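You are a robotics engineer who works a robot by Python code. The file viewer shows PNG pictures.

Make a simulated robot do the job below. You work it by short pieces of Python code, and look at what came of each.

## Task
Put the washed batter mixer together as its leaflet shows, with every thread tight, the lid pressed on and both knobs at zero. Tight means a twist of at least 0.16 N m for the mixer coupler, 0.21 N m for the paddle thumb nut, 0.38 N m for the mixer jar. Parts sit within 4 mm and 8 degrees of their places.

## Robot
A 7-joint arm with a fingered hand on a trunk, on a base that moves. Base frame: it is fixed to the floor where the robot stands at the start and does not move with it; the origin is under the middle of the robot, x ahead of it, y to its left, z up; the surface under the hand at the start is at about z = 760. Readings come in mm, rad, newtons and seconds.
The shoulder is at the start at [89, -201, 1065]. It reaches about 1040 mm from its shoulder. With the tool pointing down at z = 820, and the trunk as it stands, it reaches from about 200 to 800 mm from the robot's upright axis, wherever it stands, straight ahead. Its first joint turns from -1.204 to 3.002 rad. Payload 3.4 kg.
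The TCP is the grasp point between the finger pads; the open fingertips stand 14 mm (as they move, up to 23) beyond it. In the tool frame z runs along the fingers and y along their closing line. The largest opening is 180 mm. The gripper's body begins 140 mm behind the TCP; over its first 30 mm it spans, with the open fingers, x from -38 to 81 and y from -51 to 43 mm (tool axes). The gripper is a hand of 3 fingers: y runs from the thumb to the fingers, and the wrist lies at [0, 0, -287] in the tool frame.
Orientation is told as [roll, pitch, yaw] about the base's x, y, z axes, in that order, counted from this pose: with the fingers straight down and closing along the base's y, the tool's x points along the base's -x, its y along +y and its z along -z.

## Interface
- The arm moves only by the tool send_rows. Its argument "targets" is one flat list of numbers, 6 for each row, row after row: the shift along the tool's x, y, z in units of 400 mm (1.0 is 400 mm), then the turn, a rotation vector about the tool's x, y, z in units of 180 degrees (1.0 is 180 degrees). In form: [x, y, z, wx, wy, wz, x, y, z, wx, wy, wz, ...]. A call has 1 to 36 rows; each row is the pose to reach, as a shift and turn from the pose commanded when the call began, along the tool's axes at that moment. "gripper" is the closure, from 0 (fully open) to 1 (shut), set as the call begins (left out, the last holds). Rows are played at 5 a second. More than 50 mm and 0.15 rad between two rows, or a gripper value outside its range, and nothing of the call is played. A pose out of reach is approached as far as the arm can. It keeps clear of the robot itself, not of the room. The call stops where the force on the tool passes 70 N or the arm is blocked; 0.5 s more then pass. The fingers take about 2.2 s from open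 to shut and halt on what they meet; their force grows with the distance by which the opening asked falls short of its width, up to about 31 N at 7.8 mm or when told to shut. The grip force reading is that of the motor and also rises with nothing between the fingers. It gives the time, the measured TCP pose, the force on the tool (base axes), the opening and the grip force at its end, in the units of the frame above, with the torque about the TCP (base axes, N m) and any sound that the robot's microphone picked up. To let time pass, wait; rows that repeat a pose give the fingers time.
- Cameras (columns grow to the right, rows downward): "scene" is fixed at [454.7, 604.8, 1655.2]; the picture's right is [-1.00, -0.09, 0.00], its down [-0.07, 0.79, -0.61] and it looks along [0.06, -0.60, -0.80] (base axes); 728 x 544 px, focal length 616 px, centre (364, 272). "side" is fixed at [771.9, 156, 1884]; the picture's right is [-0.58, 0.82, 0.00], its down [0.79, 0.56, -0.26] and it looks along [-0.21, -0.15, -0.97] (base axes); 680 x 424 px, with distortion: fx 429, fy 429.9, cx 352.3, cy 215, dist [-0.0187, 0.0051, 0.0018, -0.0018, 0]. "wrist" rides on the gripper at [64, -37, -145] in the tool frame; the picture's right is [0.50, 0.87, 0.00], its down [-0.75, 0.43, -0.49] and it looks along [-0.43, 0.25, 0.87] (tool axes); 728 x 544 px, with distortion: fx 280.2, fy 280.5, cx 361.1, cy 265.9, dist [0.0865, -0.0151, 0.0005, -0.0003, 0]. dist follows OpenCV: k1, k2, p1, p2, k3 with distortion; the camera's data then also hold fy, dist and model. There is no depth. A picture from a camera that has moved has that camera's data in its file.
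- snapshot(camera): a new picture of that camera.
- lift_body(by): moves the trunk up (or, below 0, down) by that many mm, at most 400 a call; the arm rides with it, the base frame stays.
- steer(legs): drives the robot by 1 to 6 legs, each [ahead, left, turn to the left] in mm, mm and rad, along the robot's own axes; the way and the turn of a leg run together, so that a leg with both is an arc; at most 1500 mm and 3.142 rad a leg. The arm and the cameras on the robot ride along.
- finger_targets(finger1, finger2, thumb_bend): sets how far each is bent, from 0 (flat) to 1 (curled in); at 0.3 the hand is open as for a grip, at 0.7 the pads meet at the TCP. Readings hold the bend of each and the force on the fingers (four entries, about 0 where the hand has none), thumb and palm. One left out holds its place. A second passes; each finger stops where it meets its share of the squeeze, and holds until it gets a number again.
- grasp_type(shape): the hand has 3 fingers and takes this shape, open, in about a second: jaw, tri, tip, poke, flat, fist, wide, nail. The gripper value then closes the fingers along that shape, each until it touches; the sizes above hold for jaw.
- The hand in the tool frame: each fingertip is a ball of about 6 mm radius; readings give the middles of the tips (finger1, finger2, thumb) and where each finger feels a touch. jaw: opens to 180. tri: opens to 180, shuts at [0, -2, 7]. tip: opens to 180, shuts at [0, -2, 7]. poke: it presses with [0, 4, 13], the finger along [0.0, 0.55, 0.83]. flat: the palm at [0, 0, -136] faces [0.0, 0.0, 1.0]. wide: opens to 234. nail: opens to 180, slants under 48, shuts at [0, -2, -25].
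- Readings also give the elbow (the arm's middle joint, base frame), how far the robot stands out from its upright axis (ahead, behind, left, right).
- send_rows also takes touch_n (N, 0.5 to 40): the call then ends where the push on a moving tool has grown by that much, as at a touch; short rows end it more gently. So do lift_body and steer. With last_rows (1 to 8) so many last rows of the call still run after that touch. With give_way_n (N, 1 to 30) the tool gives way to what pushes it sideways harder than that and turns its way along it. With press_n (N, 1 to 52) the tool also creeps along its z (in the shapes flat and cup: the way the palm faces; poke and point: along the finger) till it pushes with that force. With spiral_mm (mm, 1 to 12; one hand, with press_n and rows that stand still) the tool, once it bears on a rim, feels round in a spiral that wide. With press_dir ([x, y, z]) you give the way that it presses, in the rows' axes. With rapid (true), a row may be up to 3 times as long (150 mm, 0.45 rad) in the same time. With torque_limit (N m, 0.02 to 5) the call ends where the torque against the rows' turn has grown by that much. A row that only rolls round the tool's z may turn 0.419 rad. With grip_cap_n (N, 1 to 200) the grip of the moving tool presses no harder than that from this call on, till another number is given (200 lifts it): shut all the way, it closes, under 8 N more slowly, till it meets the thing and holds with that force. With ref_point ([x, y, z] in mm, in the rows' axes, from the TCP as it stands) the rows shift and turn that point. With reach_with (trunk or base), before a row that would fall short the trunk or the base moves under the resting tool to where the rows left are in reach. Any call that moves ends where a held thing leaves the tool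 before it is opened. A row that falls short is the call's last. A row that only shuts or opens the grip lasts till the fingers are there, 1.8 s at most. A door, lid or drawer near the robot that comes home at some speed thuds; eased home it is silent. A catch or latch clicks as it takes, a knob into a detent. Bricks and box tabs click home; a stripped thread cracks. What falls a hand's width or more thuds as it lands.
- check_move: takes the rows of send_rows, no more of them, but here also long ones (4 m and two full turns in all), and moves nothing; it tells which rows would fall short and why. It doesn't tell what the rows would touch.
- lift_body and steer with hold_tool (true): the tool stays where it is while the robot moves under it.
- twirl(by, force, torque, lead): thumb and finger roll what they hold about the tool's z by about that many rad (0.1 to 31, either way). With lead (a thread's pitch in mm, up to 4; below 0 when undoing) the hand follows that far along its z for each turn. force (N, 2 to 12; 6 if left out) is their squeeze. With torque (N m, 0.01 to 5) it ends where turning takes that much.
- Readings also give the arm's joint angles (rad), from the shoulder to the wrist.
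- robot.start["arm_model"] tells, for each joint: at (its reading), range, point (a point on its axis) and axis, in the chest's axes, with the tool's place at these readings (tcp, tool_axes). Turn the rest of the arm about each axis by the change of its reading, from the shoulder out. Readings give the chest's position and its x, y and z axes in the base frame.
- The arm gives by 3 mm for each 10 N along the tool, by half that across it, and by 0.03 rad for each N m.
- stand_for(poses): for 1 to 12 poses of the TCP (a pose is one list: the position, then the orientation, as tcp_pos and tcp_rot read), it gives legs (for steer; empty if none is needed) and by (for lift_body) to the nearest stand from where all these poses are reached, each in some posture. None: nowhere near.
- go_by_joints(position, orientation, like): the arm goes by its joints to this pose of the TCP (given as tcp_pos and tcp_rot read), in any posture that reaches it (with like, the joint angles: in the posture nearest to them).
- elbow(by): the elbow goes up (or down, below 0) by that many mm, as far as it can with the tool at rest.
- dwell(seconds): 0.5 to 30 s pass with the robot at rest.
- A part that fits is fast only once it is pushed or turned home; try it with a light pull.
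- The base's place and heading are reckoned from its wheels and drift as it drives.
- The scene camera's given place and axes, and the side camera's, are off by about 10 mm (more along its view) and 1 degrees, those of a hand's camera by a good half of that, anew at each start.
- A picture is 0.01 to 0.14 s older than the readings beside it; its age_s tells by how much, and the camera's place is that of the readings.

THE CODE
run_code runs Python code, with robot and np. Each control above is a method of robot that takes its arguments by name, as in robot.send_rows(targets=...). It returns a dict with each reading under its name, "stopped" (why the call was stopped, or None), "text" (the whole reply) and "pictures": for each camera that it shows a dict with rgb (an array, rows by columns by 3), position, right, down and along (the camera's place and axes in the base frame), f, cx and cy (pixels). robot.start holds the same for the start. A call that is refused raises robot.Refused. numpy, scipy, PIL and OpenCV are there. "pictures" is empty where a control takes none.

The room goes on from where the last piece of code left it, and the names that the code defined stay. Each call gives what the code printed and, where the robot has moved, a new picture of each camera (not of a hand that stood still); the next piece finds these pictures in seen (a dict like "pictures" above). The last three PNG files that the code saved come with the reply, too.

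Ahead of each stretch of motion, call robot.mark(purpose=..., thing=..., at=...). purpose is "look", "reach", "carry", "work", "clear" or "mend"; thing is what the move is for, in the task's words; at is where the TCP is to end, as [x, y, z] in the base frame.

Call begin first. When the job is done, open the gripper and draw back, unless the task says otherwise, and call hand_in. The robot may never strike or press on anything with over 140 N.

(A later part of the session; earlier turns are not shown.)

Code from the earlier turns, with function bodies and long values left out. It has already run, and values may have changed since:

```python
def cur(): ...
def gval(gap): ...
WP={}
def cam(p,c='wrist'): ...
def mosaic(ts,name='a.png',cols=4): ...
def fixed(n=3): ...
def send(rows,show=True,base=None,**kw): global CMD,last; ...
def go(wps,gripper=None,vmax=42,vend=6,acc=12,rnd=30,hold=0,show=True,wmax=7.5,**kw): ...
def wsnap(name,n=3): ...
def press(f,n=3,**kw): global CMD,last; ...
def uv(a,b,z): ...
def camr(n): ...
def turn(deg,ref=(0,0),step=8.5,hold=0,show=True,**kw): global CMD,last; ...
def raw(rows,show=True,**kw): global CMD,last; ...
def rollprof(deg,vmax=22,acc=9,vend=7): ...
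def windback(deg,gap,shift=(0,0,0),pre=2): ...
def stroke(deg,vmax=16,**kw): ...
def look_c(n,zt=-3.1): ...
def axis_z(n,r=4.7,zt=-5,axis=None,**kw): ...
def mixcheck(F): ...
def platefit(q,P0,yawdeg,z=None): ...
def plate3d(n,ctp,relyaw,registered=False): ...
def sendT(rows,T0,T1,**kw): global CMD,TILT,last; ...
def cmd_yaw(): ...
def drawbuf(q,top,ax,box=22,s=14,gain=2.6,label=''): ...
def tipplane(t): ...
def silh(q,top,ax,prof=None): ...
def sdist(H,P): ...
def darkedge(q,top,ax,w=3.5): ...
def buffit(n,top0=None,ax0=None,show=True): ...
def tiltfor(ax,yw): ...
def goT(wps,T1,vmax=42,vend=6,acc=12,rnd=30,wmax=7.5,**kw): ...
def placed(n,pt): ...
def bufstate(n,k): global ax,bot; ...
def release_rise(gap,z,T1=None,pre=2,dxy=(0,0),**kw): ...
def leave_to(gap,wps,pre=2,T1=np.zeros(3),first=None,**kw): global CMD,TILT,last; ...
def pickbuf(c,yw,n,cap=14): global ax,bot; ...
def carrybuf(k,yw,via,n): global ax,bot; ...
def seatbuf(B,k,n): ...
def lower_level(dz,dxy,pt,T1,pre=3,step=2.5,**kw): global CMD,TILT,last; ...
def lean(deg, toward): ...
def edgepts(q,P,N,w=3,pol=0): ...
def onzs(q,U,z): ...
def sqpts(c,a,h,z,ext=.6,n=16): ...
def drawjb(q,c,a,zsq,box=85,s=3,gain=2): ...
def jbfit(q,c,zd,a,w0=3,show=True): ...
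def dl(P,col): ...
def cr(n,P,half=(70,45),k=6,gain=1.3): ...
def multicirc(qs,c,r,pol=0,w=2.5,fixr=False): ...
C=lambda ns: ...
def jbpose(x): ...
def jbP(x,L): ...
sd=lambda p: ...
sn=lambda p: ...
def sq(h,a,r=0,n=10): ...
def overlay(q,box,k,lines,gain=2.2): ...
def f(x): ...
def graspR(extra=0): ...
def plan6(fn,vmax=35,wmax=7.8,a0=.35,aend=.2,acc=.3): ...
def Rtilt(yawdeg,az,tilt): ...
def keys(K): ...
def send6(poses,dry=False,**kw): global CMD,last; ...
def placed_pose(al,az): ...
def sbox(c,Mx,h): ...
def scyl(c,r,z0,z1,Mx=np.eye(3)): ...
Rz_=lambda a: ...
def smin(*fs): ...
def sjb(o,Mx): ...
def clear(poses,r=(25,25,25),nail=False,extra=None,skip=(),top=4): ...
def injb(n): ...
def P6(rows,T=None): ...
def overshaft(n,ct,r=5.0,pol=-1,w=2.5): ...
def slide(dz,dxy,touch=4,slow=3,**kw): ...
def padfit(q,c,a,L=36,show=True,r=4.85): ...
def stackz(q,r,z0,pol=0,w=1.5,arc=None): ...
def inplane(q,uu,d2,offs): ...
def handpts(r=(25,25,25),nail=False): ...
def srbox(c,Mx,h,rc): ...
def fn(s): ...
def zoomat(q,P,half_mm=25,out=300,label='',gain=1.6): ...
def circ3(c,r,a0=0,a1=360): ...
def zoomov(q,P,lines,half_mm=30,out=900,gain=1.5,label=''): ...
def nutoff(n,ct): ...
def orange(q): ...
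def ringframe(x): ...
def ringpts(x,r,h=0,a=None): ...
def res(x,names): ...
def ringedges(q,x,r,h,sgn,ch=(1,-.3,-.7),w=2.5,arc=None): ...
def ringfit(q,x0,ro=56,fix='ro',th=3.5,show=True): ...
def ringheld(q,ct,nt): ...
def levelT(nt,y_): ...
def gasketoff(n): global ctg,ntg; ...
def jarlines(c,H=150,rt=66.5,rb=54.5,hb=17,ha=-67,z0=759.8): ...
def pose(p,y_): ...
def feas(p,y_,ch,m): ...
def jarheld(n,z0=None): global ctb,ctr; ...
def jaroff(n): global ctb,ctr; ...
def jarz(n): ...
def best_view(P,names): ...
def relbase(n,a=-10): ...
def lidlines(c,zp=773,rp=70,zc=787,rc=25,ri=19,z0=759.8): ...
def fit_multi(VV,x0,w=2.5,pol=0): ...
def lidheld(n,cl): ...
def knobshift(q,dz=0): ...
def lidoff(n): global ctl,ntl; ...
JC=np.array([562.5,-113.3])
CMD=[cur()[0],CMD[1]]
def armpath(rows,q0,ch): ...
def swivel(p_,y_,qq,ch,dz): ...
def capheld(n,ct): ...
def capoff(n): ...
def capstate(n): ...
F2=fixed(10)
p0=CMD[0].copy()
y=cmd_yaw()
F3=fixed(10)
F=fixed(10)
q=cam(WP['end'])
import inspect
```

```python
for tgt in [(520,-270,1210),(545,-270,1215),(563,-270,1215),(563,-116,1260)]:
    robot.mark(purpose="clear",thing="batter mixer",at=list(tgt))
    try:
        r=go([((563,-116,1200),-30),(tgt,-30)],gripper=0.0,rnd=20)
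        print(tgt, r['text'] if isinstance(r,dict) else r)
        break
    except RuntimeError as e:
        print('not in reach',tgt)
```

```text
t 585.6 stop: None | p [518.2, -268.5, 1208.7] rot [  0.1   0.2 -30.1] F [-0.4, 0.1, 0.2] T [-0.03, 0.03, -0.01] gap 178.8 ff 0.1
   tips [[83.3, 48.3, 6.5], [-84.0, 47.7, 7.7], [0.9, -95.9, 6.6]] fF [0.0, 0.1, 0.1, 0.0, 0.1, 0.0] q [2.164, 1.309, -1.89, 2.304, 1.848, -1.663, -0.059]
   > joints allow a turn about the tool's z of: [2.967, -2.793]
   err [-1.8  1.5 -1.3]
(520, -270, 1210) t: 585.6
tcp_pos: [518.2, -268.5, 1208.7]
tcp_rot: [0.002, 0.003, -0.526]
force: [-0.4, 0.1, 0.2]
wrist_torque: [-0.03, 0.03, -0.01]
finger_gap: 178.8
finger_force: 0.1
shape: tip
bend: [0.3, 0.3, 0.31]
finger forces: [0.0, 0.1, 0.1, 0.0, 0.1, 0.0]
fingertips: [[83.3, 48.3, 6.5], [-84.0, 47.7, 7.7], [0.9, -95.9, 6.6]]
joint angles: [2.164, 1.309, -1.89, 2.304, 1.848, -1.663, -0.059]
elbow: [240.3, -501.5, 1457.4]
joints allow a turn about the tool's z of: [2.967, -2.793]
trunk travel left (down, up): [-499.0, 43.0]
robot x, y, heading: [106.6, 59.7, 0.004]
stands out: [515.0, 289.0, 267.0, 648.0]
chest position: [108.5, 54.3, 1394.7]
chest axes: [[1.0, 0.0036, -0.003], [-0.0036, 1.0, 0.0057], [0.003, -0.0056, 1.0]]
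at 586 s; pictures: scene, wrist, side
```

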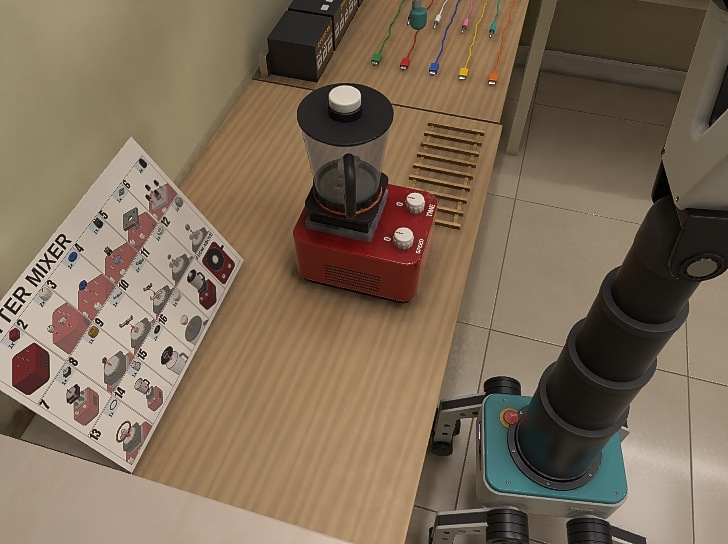

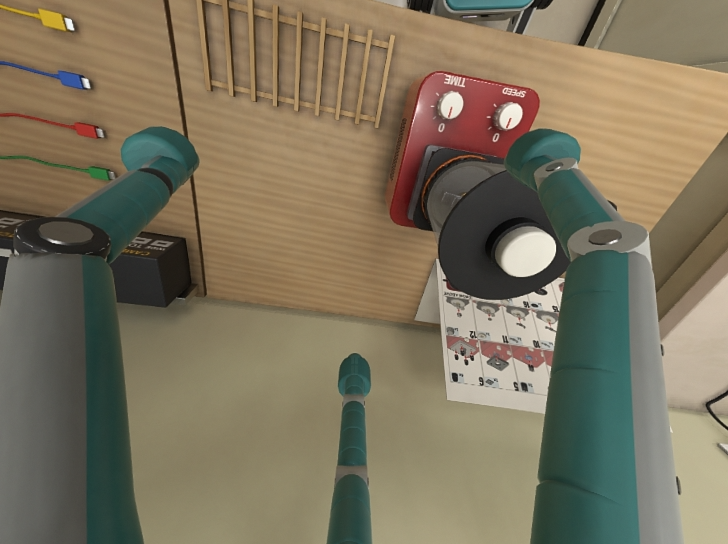

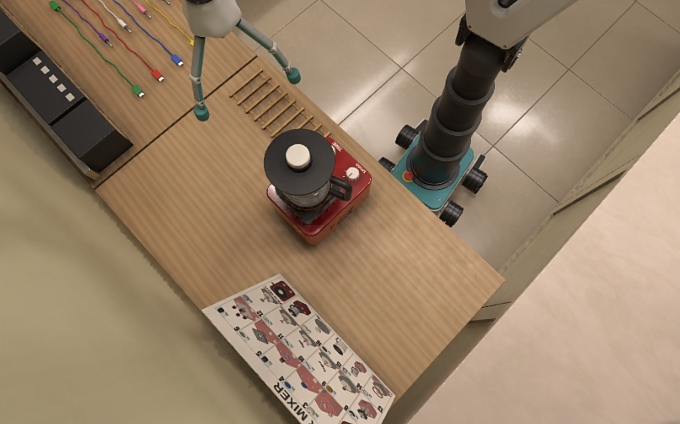

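```python
from PIL import Image
def avg(c,n=8):
    return np.mean([robot.snapshot(camera=c)['pictures'][c]['rgb'].astype(float) for _ in range(n)],0).astype(np.uint8)
a=Image.fromarray(avg('scene')).crop((280,70,460,315)).resize((720,980),Image.LANCZOS)
b=Image.fromarray(avg('wrist')).crop((380,60,600,310)).resize((862,980),Image.LANCZOS)
m=Image.new('RGB',(1582,980)); m.paste(a,(0,0)); m.paste(b,(720,0)); m.save('final.png')
try:
    F=fixed(10); print(mixcheck(F))
except Exception as e: print('mixcheck',e)
```

```text
scene [('kS', array([-0.2, -1. ]), 0.11), ('kT', array([-0.1, -0.9]), 0.11), ('zS', array([ 0. , -0.4]), 0.86), ('zT', array([-0.4, -0.4]), 0.81)]
side [('kS', array([-1.1, -1. ]), 0.28), ('kT', array([ 8. , -4.5]), 0.3), ('zS', array([1. , 0.1]), 0.31), ('zT', array([-3.2,  3.5]), 0.4)]
None
at 586 s; pictures: final.png
```

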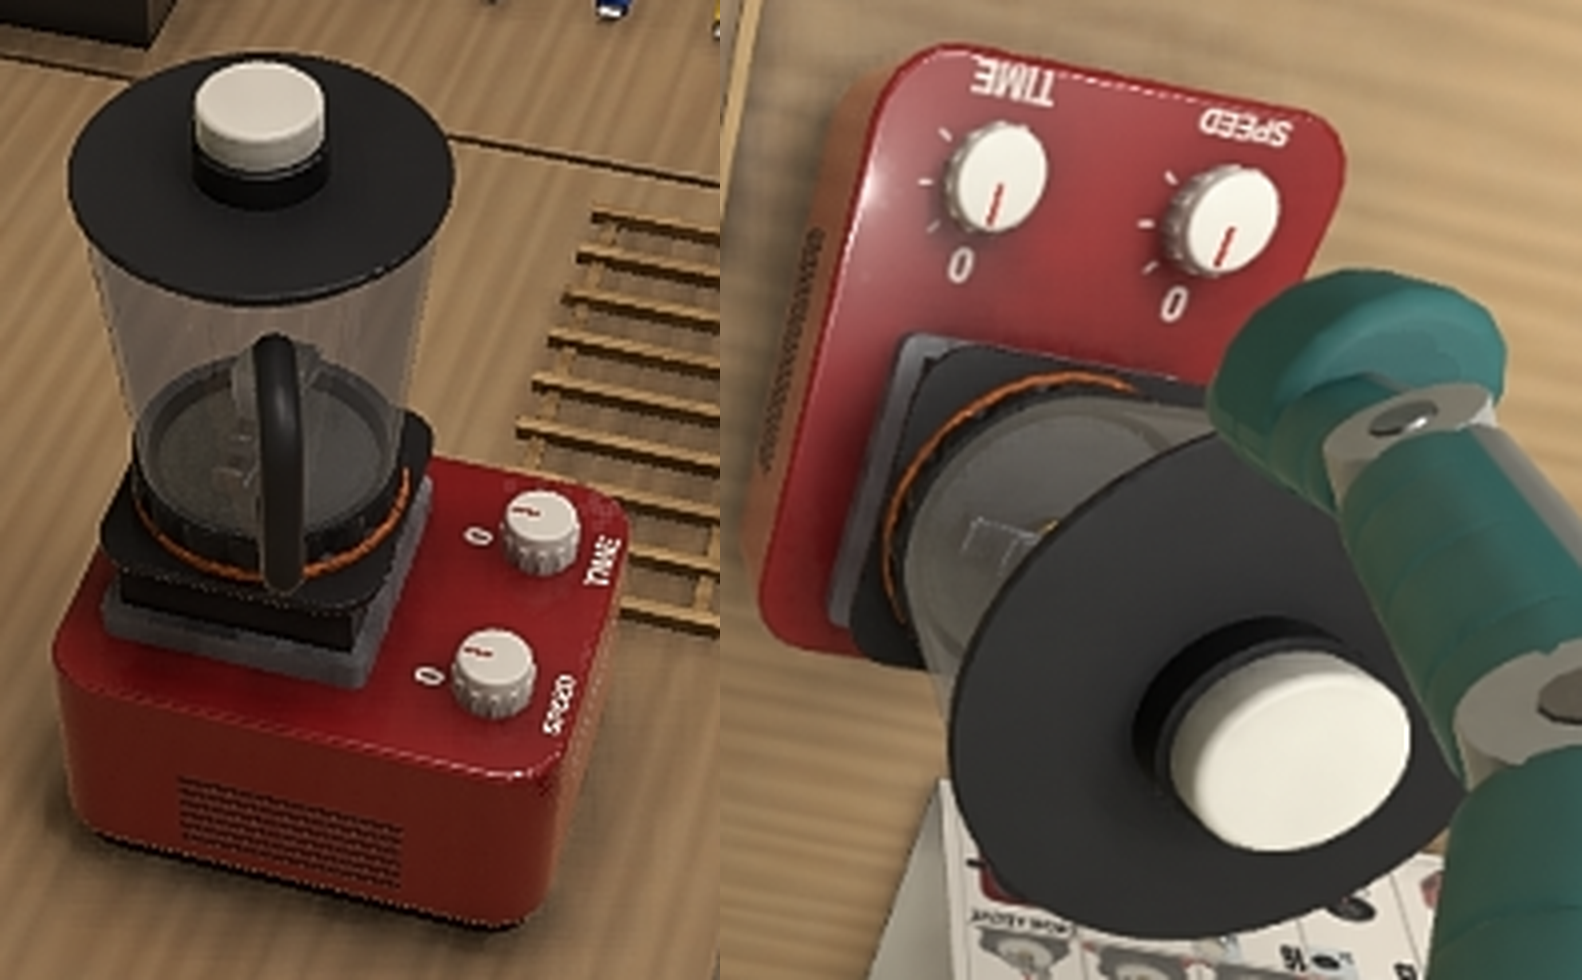

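Request:
hand_in()

```text
Handed in.
```

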